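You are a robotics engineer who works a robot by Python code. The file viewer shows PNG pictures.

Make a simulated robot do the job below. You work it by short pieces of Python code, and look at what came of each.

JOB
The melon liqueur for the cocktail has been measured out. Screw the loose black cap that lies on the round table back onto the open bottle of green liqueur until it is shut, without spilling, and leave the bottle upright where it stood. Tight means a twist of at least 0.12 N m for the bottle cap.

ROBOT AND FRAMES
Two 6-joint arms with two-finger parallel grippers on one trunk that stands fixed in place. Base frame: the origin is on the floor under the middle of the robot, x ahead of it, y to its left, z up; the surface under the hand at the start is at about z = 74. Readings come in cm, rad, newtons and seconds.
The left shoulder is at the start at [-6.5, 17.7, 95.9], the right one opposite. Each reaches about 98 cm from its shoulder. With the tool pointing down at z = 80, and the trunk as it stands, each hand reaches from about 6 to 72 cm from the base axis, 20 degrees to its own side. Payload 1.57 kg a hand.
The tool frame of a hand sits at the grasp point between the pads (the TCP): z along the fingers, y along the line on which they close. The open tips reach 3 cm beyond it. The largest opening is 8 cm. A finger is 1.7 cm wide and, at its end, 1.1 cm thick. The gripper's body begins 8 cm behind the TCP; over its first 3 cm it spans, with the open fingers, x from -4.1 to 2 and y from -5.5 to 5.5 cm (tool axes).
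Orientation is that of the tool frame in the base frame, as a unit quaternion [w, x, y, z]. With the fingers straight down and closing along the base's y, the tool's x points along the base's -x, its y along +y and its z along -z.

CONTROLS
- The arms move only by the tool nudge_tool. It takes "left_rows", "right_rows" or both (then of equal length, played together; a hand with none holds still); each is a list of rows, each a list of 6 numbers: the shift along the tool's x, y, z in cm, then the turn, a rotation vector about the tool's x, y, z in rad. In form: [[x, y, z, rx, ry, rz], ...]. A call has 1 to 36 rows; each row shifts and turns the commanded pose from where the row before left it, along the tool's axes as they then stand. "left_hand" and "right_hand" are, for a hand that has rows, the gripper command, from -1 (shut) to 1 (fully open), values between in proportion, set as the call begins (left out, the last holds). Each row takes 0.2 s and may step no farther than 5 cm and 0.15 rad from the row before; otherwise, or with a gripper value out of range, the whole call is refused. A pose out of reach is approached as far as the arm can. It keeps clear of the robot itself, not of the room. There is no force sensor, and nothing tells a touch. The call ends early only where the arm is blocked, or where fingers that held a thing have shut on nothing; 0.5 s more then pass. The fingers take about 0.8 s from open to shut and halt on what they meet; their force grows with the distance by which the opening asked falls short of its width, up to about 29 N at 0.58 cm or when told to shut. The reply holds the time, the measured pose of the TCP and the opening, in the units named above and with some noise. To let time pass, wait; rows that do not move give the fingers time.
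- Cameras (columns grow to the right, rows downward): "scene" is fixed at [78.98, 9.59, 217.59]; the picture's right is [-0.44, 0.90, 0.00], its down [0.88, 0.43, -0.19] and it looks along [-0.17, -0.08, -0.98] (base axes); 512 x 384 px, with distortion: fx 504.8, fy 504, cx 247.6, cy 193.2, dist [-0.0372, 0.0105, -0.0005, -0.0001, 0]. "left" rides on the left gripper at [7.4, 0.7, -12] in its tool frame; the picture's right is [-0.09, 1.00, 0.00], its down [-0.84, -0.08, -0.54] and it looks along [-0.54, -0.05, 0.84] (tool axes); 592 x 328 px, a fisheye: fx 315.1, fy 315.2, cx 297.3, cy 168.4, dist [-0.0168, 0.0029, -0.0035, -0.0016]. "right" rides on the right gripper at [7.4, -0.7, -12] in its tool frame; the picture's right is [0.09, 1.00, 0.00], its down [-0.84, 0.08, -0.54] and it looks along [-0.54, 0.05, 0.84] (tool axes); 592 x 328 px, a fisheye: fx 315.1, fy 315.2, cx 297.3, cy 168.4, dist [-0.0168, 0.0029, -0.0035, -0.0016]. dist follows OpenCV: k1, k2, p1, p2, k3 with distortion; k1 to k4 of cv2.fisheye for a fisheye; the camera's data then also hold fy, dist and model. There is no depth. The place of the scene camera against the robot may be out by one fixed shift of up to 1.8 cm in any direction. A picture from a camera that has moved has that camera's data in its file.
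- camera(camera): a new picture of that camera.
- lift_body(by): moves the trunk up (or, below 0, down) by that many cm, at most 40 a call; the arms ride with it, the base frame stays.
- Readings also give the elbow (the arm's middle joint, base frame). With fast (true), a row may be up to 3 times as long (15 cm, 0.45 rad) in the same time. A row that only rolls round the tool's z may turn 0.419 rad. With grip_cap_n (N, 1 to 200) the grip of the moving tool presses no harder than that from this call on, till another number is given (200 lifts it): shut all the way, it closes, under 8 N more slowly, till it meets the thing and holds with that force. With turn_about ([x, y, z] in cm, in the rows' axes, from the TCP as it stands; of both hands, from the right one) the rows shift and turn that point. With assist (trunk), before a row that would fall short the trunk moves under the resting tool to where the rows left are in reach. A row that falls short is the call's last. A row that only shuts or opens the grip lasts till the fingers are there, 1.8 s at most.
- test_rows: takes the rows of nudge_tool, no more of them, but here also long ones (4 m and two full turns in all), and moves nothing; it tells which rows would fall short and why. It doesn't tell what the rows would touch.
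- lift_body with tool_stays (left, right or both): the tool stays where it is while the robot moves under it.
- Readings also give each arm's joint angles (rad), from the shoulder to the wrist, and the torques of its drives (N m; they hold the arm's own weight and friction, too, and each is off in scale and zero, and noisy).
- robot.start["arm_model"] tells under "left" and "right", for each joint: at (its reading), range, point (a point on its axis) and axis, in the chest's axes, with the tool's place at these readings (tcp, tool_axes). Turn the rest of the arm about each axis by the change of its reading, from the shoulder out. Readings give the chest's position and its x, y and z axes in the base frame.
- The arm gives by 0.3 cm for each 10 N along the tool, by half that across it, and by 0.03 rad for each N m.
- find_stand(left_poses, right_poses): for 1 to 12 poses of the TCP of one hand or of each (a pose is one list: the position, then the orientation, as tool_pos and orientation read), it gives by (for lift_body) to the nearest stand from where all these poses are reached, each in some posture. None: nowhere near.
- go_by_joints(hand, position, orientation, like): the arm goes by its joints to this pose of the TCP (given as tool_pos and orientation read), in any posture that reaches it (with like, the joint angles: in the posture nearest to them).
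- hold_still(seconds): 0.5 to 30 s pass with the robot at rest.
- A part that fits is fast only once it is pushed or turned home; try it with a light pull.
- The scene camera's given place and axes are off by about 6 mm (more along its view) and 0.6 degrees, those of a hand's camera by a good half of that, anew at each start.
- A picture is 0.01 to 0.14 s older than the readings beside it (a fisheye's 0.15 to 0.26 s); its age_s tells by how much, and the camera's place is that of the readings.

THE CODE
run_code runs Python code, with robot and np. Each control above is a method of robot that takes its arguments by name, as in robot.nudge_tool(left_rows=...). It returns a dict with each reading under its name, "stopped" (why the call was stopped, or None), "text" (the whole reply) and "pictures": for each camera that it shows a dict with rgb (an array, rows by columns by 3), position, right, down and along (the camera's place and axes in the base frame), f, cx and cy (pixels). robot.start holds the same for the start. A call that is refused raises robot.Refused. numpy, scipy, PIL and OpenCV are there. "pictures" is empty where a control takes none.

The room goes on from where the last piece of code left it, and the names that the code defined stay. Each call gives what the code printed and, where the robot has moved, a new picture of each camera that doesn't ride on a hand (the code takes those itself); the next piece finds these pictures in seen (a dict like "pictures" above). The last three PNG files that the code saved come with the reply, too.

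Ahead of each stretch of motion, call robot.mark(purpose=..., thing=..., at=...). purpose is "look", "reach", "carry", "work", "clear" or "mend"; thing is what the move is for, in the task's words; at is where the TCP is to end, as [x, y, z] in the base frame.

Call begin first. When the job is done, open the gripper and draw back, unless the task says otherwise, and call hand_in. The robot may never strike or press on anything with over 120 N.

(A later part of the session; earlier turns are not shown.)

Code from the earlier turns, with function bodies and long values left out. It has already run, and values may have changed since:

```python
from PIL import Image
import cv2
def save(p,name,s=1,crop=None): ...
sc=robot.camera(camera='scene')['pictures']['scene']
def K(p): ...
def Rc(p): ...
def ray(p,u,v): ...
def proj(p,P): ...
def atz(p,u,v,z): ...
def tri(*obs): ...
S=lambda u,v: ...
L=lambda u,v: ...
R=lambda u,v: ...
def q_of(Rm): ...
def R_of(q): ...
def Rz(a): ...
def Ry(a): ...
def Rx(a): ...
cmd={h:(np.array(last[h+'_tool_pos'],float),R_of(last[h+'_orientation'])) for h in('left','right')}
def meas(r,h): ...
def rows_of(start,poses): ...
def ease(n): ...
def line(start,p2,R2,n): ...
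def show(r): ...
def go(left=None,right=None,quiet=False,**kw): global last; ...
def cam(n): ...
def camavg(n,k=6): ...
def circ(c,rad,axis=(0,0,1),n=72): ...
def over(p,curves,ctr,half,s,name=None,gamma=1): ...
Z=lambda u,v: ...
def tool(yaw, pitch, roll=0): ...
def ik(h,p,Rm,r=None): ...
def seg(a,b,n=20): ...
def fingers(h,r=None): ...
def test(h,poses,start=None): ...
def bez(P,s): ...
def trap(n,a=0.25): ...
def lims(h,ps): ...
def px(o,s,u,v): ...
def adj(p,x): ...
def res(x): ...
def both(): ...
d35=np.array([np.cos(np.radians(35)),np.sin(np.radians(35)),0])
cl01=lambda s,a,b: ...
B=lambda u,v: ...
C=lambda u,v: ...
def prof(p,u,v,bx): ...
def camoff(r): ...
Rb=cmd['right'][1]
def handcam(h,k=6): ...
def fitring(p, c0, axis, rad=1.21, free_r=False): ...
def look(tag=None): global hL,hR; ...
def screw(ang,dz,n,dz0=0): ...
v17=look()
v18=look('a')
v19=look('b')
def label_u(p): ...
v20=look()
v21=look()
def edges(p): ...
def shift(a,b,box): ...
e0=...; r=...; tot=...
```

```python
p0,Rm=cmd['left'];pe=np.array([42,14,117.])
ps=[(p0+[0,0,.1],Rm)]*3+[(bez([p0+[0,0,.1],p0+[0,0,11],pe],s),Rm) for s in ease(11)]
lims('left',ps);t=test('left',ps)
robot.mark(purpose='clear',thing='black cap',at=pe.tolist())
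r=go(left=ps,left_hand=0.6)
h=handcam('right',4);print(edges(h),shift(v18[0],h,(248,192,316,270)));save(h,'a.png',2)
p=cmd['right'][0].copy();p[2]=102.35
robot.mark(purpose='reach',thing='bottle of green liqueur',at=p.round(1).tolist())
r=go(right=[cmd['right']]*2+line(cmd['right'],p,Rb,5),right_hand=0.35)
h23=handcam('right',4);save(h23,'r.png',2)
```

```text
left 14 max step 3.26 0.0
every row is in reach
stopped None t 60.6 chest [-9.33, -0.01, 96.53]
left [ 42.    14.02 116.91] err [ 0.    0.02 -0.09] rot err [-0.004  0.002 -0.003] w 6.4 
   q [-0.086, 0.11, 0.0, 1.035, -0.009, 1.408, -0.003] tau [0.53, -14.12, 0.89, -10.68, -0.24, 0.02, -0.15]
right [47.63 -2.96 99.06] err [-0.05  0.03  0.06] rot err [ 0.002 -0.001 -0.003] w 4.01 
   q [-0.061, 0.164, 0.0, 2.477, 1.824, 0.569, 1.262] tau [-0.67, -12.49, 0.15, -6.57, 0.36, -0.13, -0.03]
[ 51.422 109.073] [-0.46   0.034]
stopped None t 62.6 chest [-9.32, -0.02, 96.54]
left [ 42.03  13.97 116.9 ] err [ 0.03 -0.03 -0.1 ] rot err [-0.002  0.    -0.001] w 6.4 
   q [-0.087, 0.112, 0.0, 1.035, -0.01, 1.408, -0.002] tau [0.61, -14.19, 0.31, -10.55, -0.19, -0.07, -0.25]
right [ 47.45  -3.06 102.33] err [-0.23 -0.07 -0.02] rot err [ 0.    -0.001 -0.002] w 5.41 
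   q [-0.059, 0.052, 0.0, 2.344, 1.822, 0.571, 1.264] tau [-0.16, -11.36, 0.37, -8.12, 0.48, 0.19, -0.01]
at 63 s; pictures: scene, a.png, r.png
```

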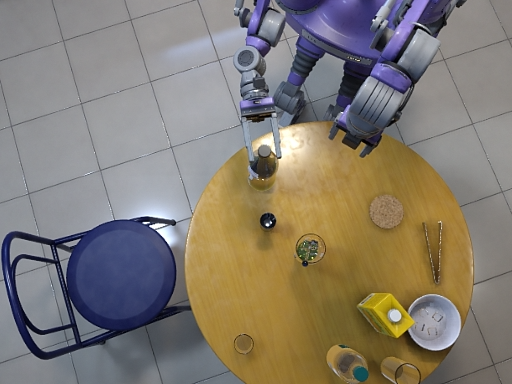

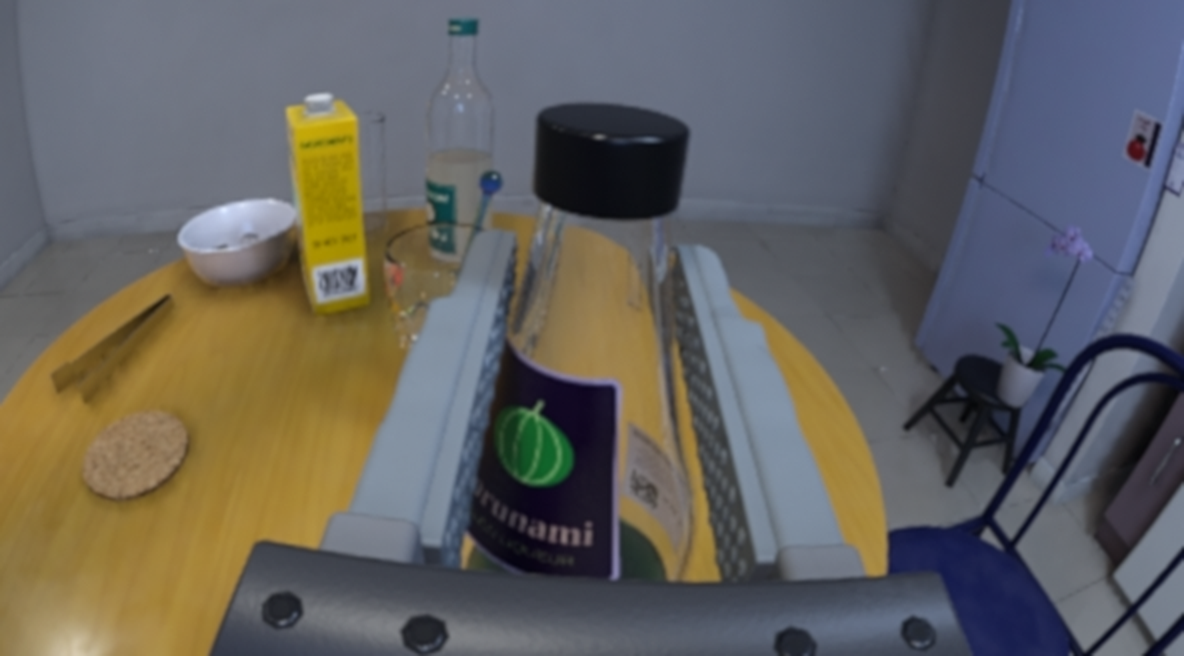

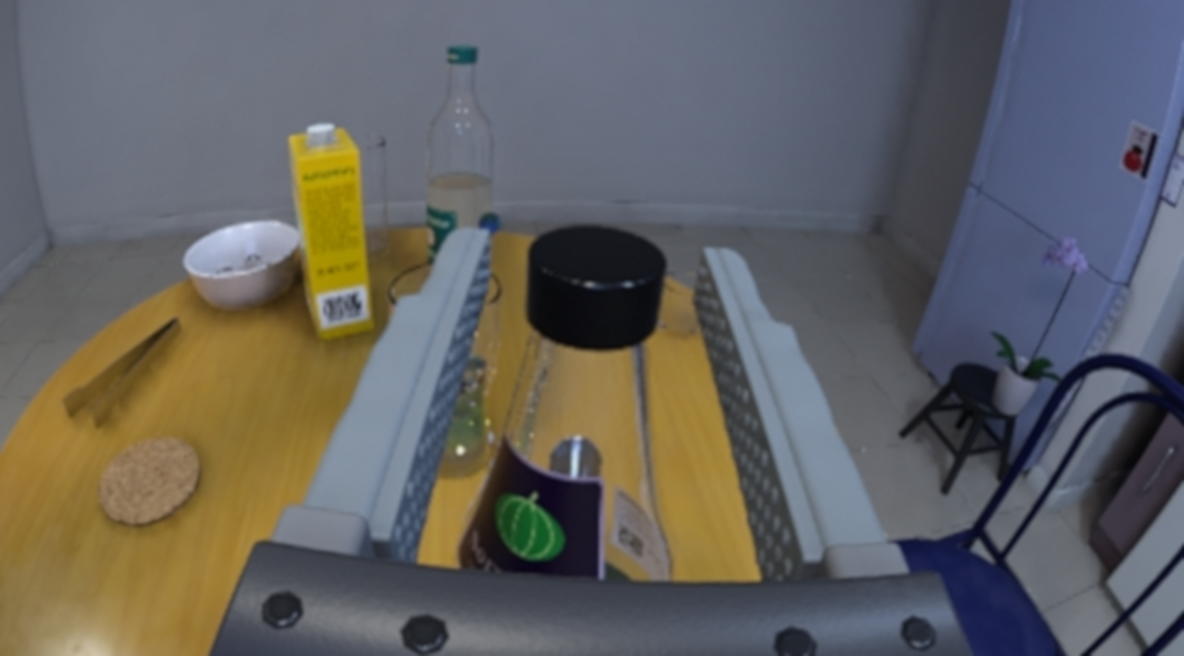

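```python
r=go(right=[(cmd['right'][0]+0.15*d35,Rb)],right_hand=-1,quiet=True);h24=handcam('right',4);print(r['right_gripper_width'],r['right_tool_pos'])
p=cmd['right'][0]+[0,0,1.5]
robot.mark(purpose='carry',thing='bottle of green liqueur',at=p.round(1).tolist())
r=go(right=line(cmd['right'],p,Rb,4));h25=handcam('right',4)
print(shift(h24,h25,(262,235,305,285)))
Image.fromarray(np.hstack([over(h,[circ([1.05,0,1.15],1.55,(1,0,0))],(298,190),(70,100),4) for h in(h24,h25)])).save('h.png')
```

```text
3.27 [47.72, -2.83, 102.47]
stopped None t 64.5 chest [-9.48, 0.12, 96.4]
left [ 42.11  13.93 116.85] err [ 0.11 -0.07 -0.15] rot err [-0.002  0.    -0.001] w 6.4 
   q [-0.087, 0.112, 0.0, 1.035, -0.01, 1.408, -0.002] tau [0.49, -13.91, 0.69, -10.66, -0.22, -0.1, -0.29]
right [ 47.8   -2.98 103.76] err [-0.003 -0.076 -0.09 ] rot err [-0.002  0.002 -0.004] w 3.27 
   q [-0.065, 0.012, 0.0, 2.279, 1.819, 0.564, 1.265] tau [-1.06, -11.79, 0.48, -10.81, 1.63, 0.71, 0.13]
[-0.091  0.264]
at 65 s; pictures: scene, h.png
```

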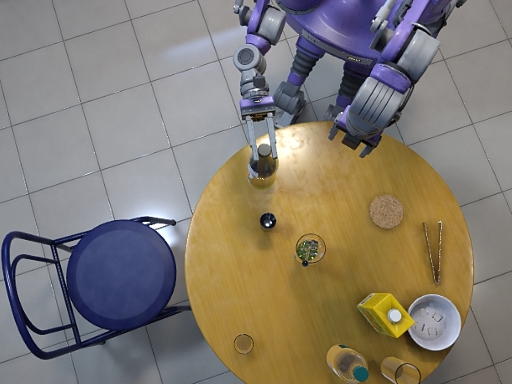

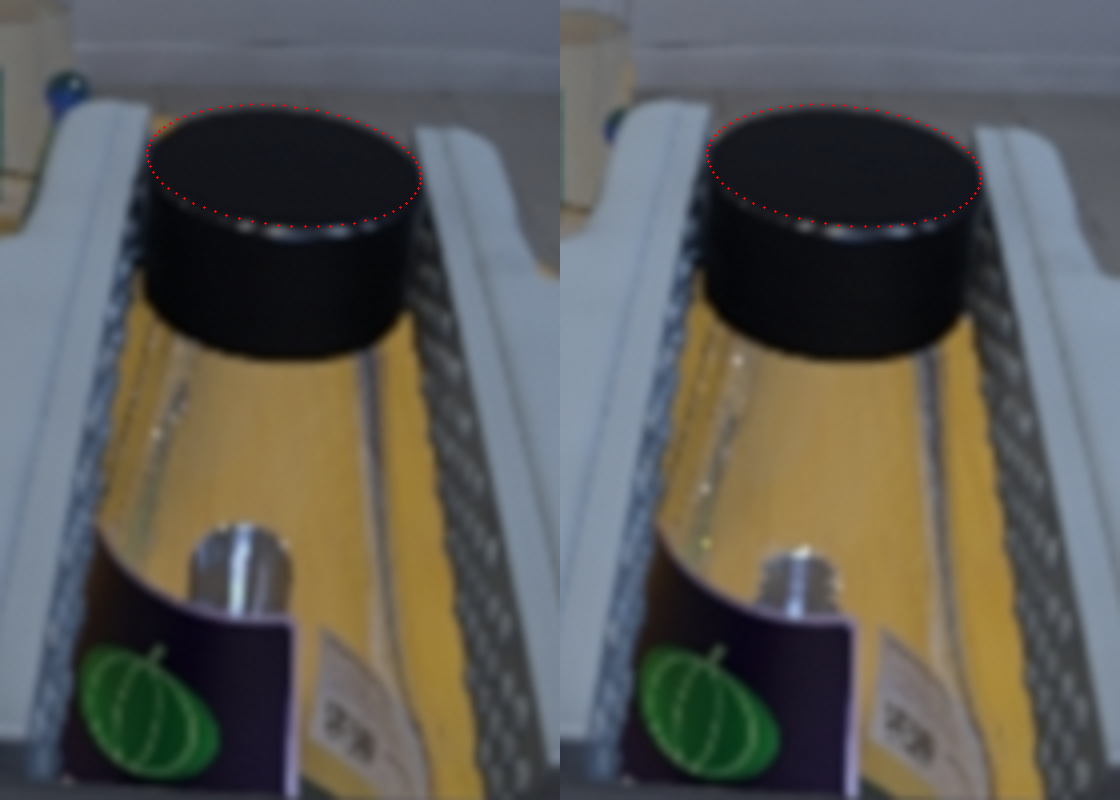

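```python
off=1.1*d35;p0=cmd['right'][0].copy()
P=[p0+off,[60,-8.5,0],[70,-4,0],[82.95,10.72,0]]
ps=[]
for s in ease(27):
    b=bez(P,s)-off;b[2]=p0[2]+0.4*np.sin(np.pi*s);ps.append((b,Rb))
pe=ps[-1][0].copy();pe[2]=102.3
ps+=line(ps[-1],pe,Rb,6)
lims('right',ps);t=test('right',ps)
if 'every row' in t['text']:
    robot.mark(purpose='carry',thing='bottle of green liqueur',at=pe.round(1).tolist())
    r=go(right=ps);h26=handcam('right',4);print(shift(h24,h26,(262,235,305,285)));save(h26,'r.png',2)
    s=camavg('scene',3)
    Image.fromarray(np.hstack([over(q,[],(250,315),(35,45),8) for q in(sc,s)])).save('s.png')
```

```text
right 33 max step 2.22 0.0
every row is in reach
stopped None t 71.5 chest [-9.46, 0.12, 96.4]
left [ 42.13  13.94 116.83] err [ 0.13 -0.06 -0.17] rot err [-0.002  0.002 -0.001] w 6.4 
   q [-0.087, 0.112, 0.0, 1.035, -0.01, 1.408, -0.002] tau [0.63, -14.0, 0.55, -11.06, -0.2, -0.08, -0.24]
right [ 82.1   10.   102.27] err [ 0.051 -0.089 -0.03 ] rot err [-0.002  0.001 -0.003] w 3.27 
   q [-0.216, 0.972, 0.0, 1.616, 1.904, 0.419, 1.169] tau [-1.64, -29.89, -0.3, -14.02, 0.73, 0.98, 0.11]
[ 0.414 -0.035]
at 72 s; pictures: scene, r.png, s.png
```

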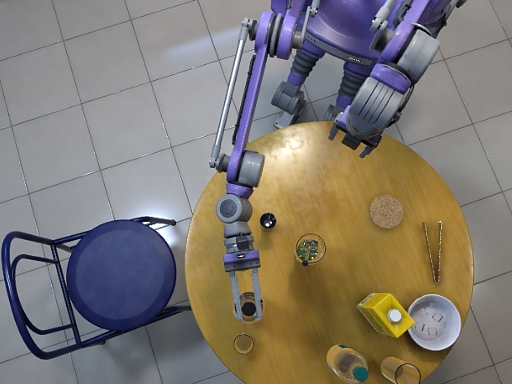

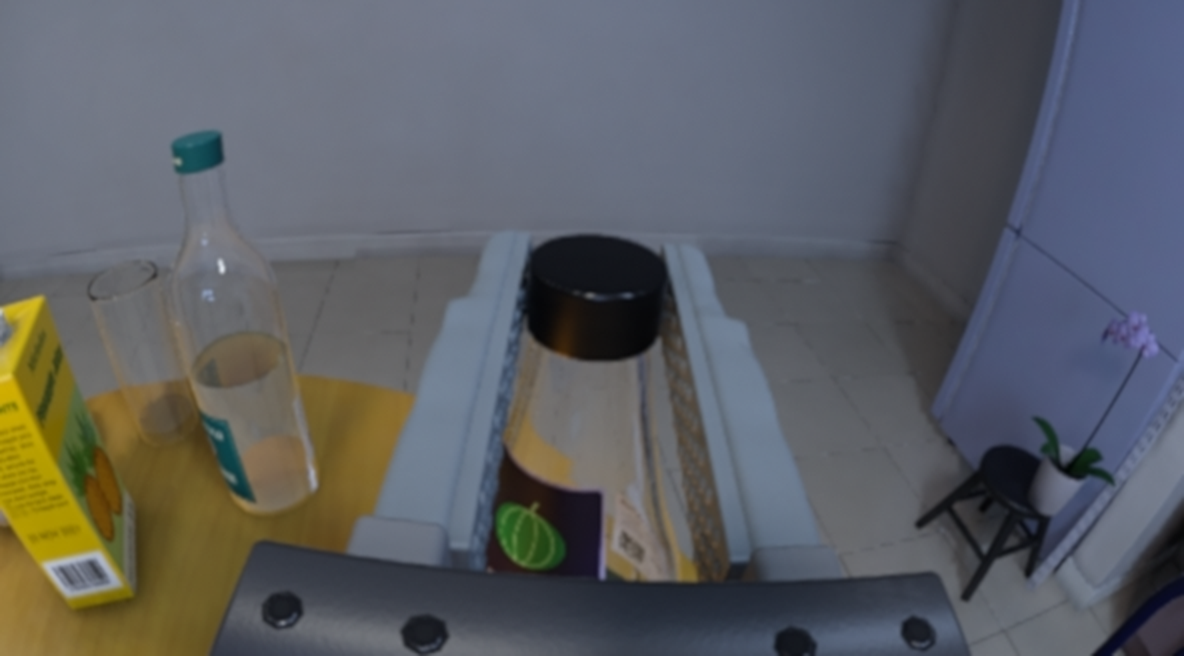

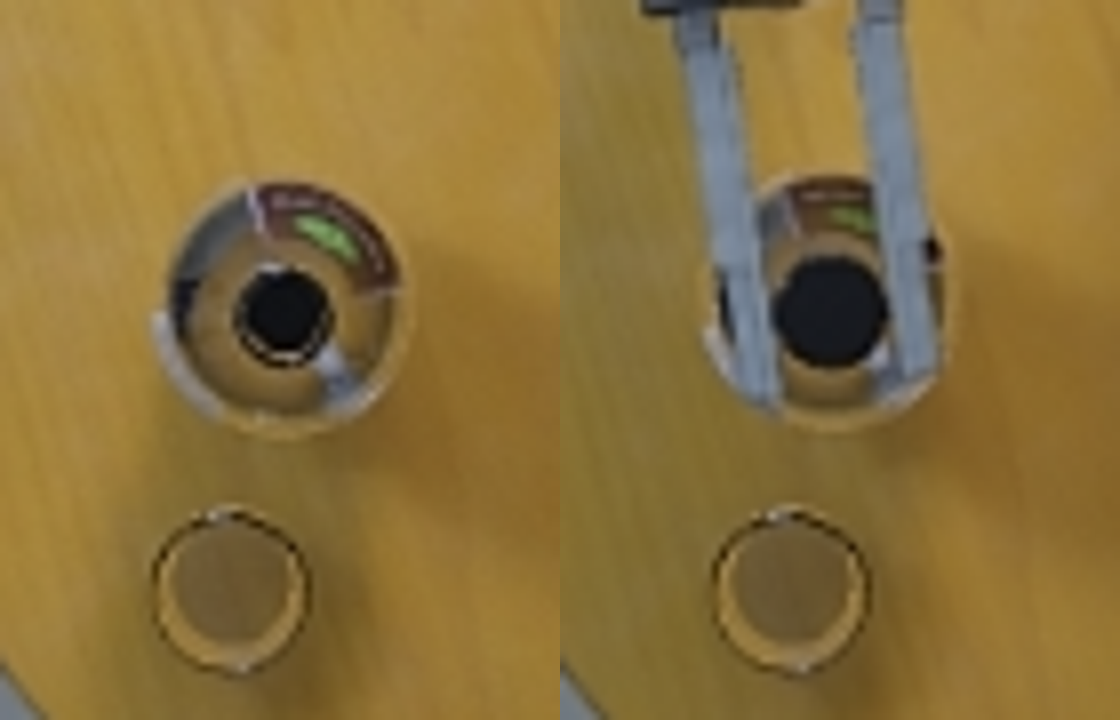

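```python
p=cmd['right'][0]-[0,0,.35]
robot.mark(purpose='carry',thing='bottle of green liqueur',at=p.round(1).tolist())
r=go(right=line(cmd['right'],p,Rb,2))
if r['right_joint torques'][3]>-12.4:
    p0=cmd['right'][0];pe=p0-22*d35+[0,0,5]
    robot.mark(purpose='clear',thing='bottle of green liqueur',at=pe.round(1).tolist())
    ps=[(p0,Rb)]*4+[(bez([p0,p0-9*d35,pe],s),Rb) for s in ease(11)]
    r=go(right=ps,right_hand=1)
    h27=handcam('right',4);save(h27,'r.png',2)
    s=camavg('scene',3)
    Image.fromarray(np.hstack([over(q,[],(330,250),(150,134),3) for q in(sc,s)])).save('s.png')
```

```text
stopped None t 72.2 chest [-9.31, 0.03, 96.41]
left [ 42.01  14.17 116.87] err [ 0.01  0.17 -0.13] rot err [-0.002  0.    -0.001] w 6.4 
   q [-0.087, 0.112, 0.0, 1.037, -0.01, 1.408, -0.002] tau [0.63, -13.91, 0.56, -10.65, -0.18, -0.03, -0.23]
right [ 81.92  10.   102.28] err [-0.129 -0.089  0.33 ] rot err [ 0.001 -0.004 -0.005] w 3.27 
   q [-0.216, 0.974, 0.0, 1.621, 1.911, 0.421, 1.162] tau [-2.17, -25.51, 0.18, -9.64, -0.18, 0.1, 0.05]
stopped None t 75.9 chest [-9.28, 0.05, 96.39]
left [ 42.03  14.19 116.87] err [ 0.03  0.19 -0.13] rot err [-0.002  0.    -0.001] w 6.4 
   q [-0.087, 0.11, 0.0, 1.035, -0.01, 1.408, -0.002] tau [0.26, -14.42, 0.68, -10.51, -0.24, -0.01, -0.22]
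right [ 63.89  -2.55 106.95] err [-0.138 -0.02   0.   ] rot err [-0.001 -0.    -0.004] w 7.99 
   q [-0.049, 0.325, 0.0, 1.995, 1.817, 0.579, 1.267] tau [-0.31, -17.54, 0.12, -10.34, 0.41, 0.21, 0.06]
at 76 s; pictures: scene, r.png, s.png
```

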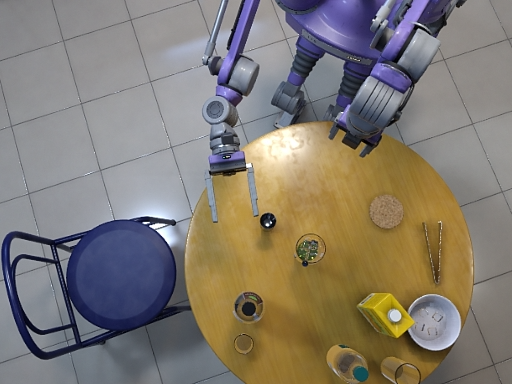

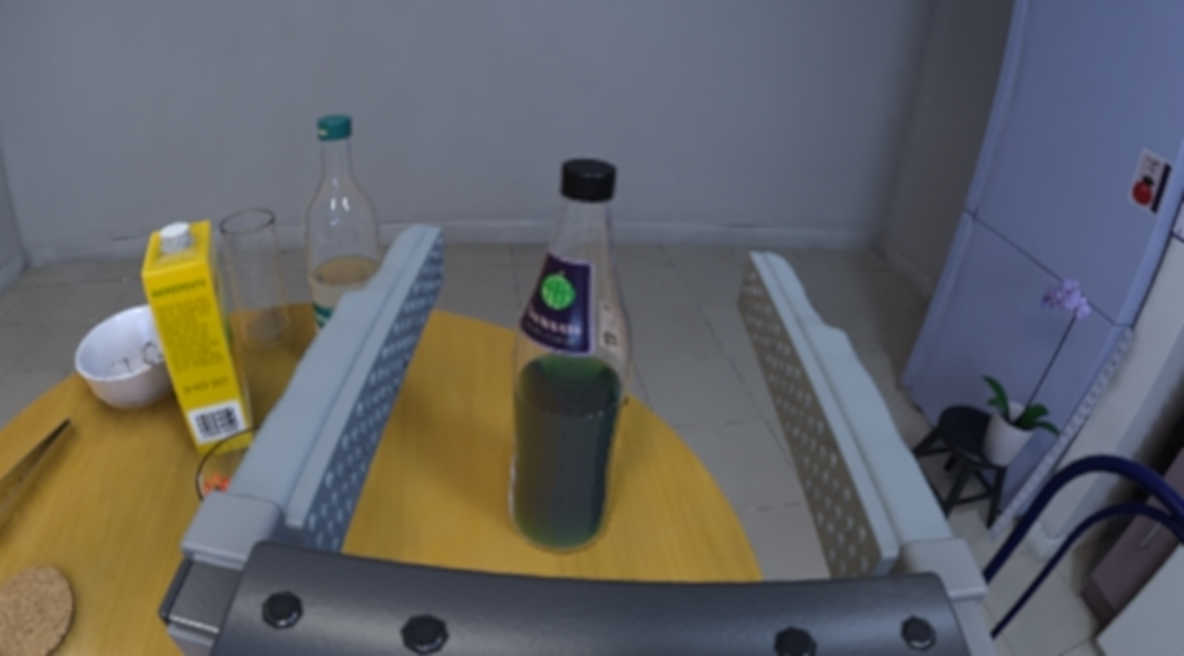

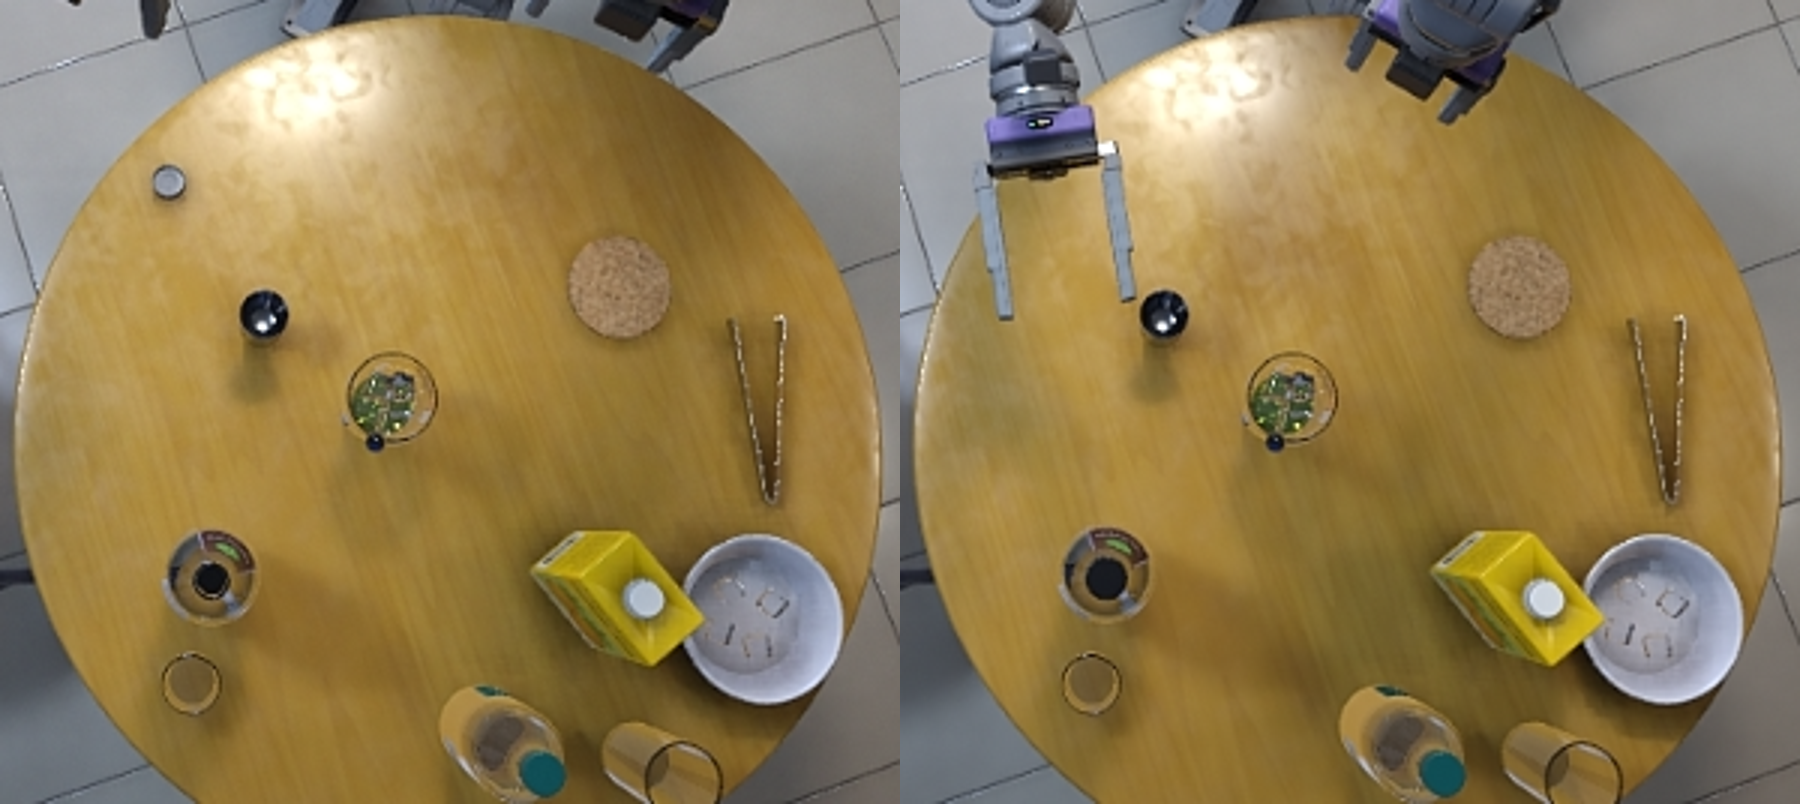

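Request:
hand_in()

```text
Handed in.
```

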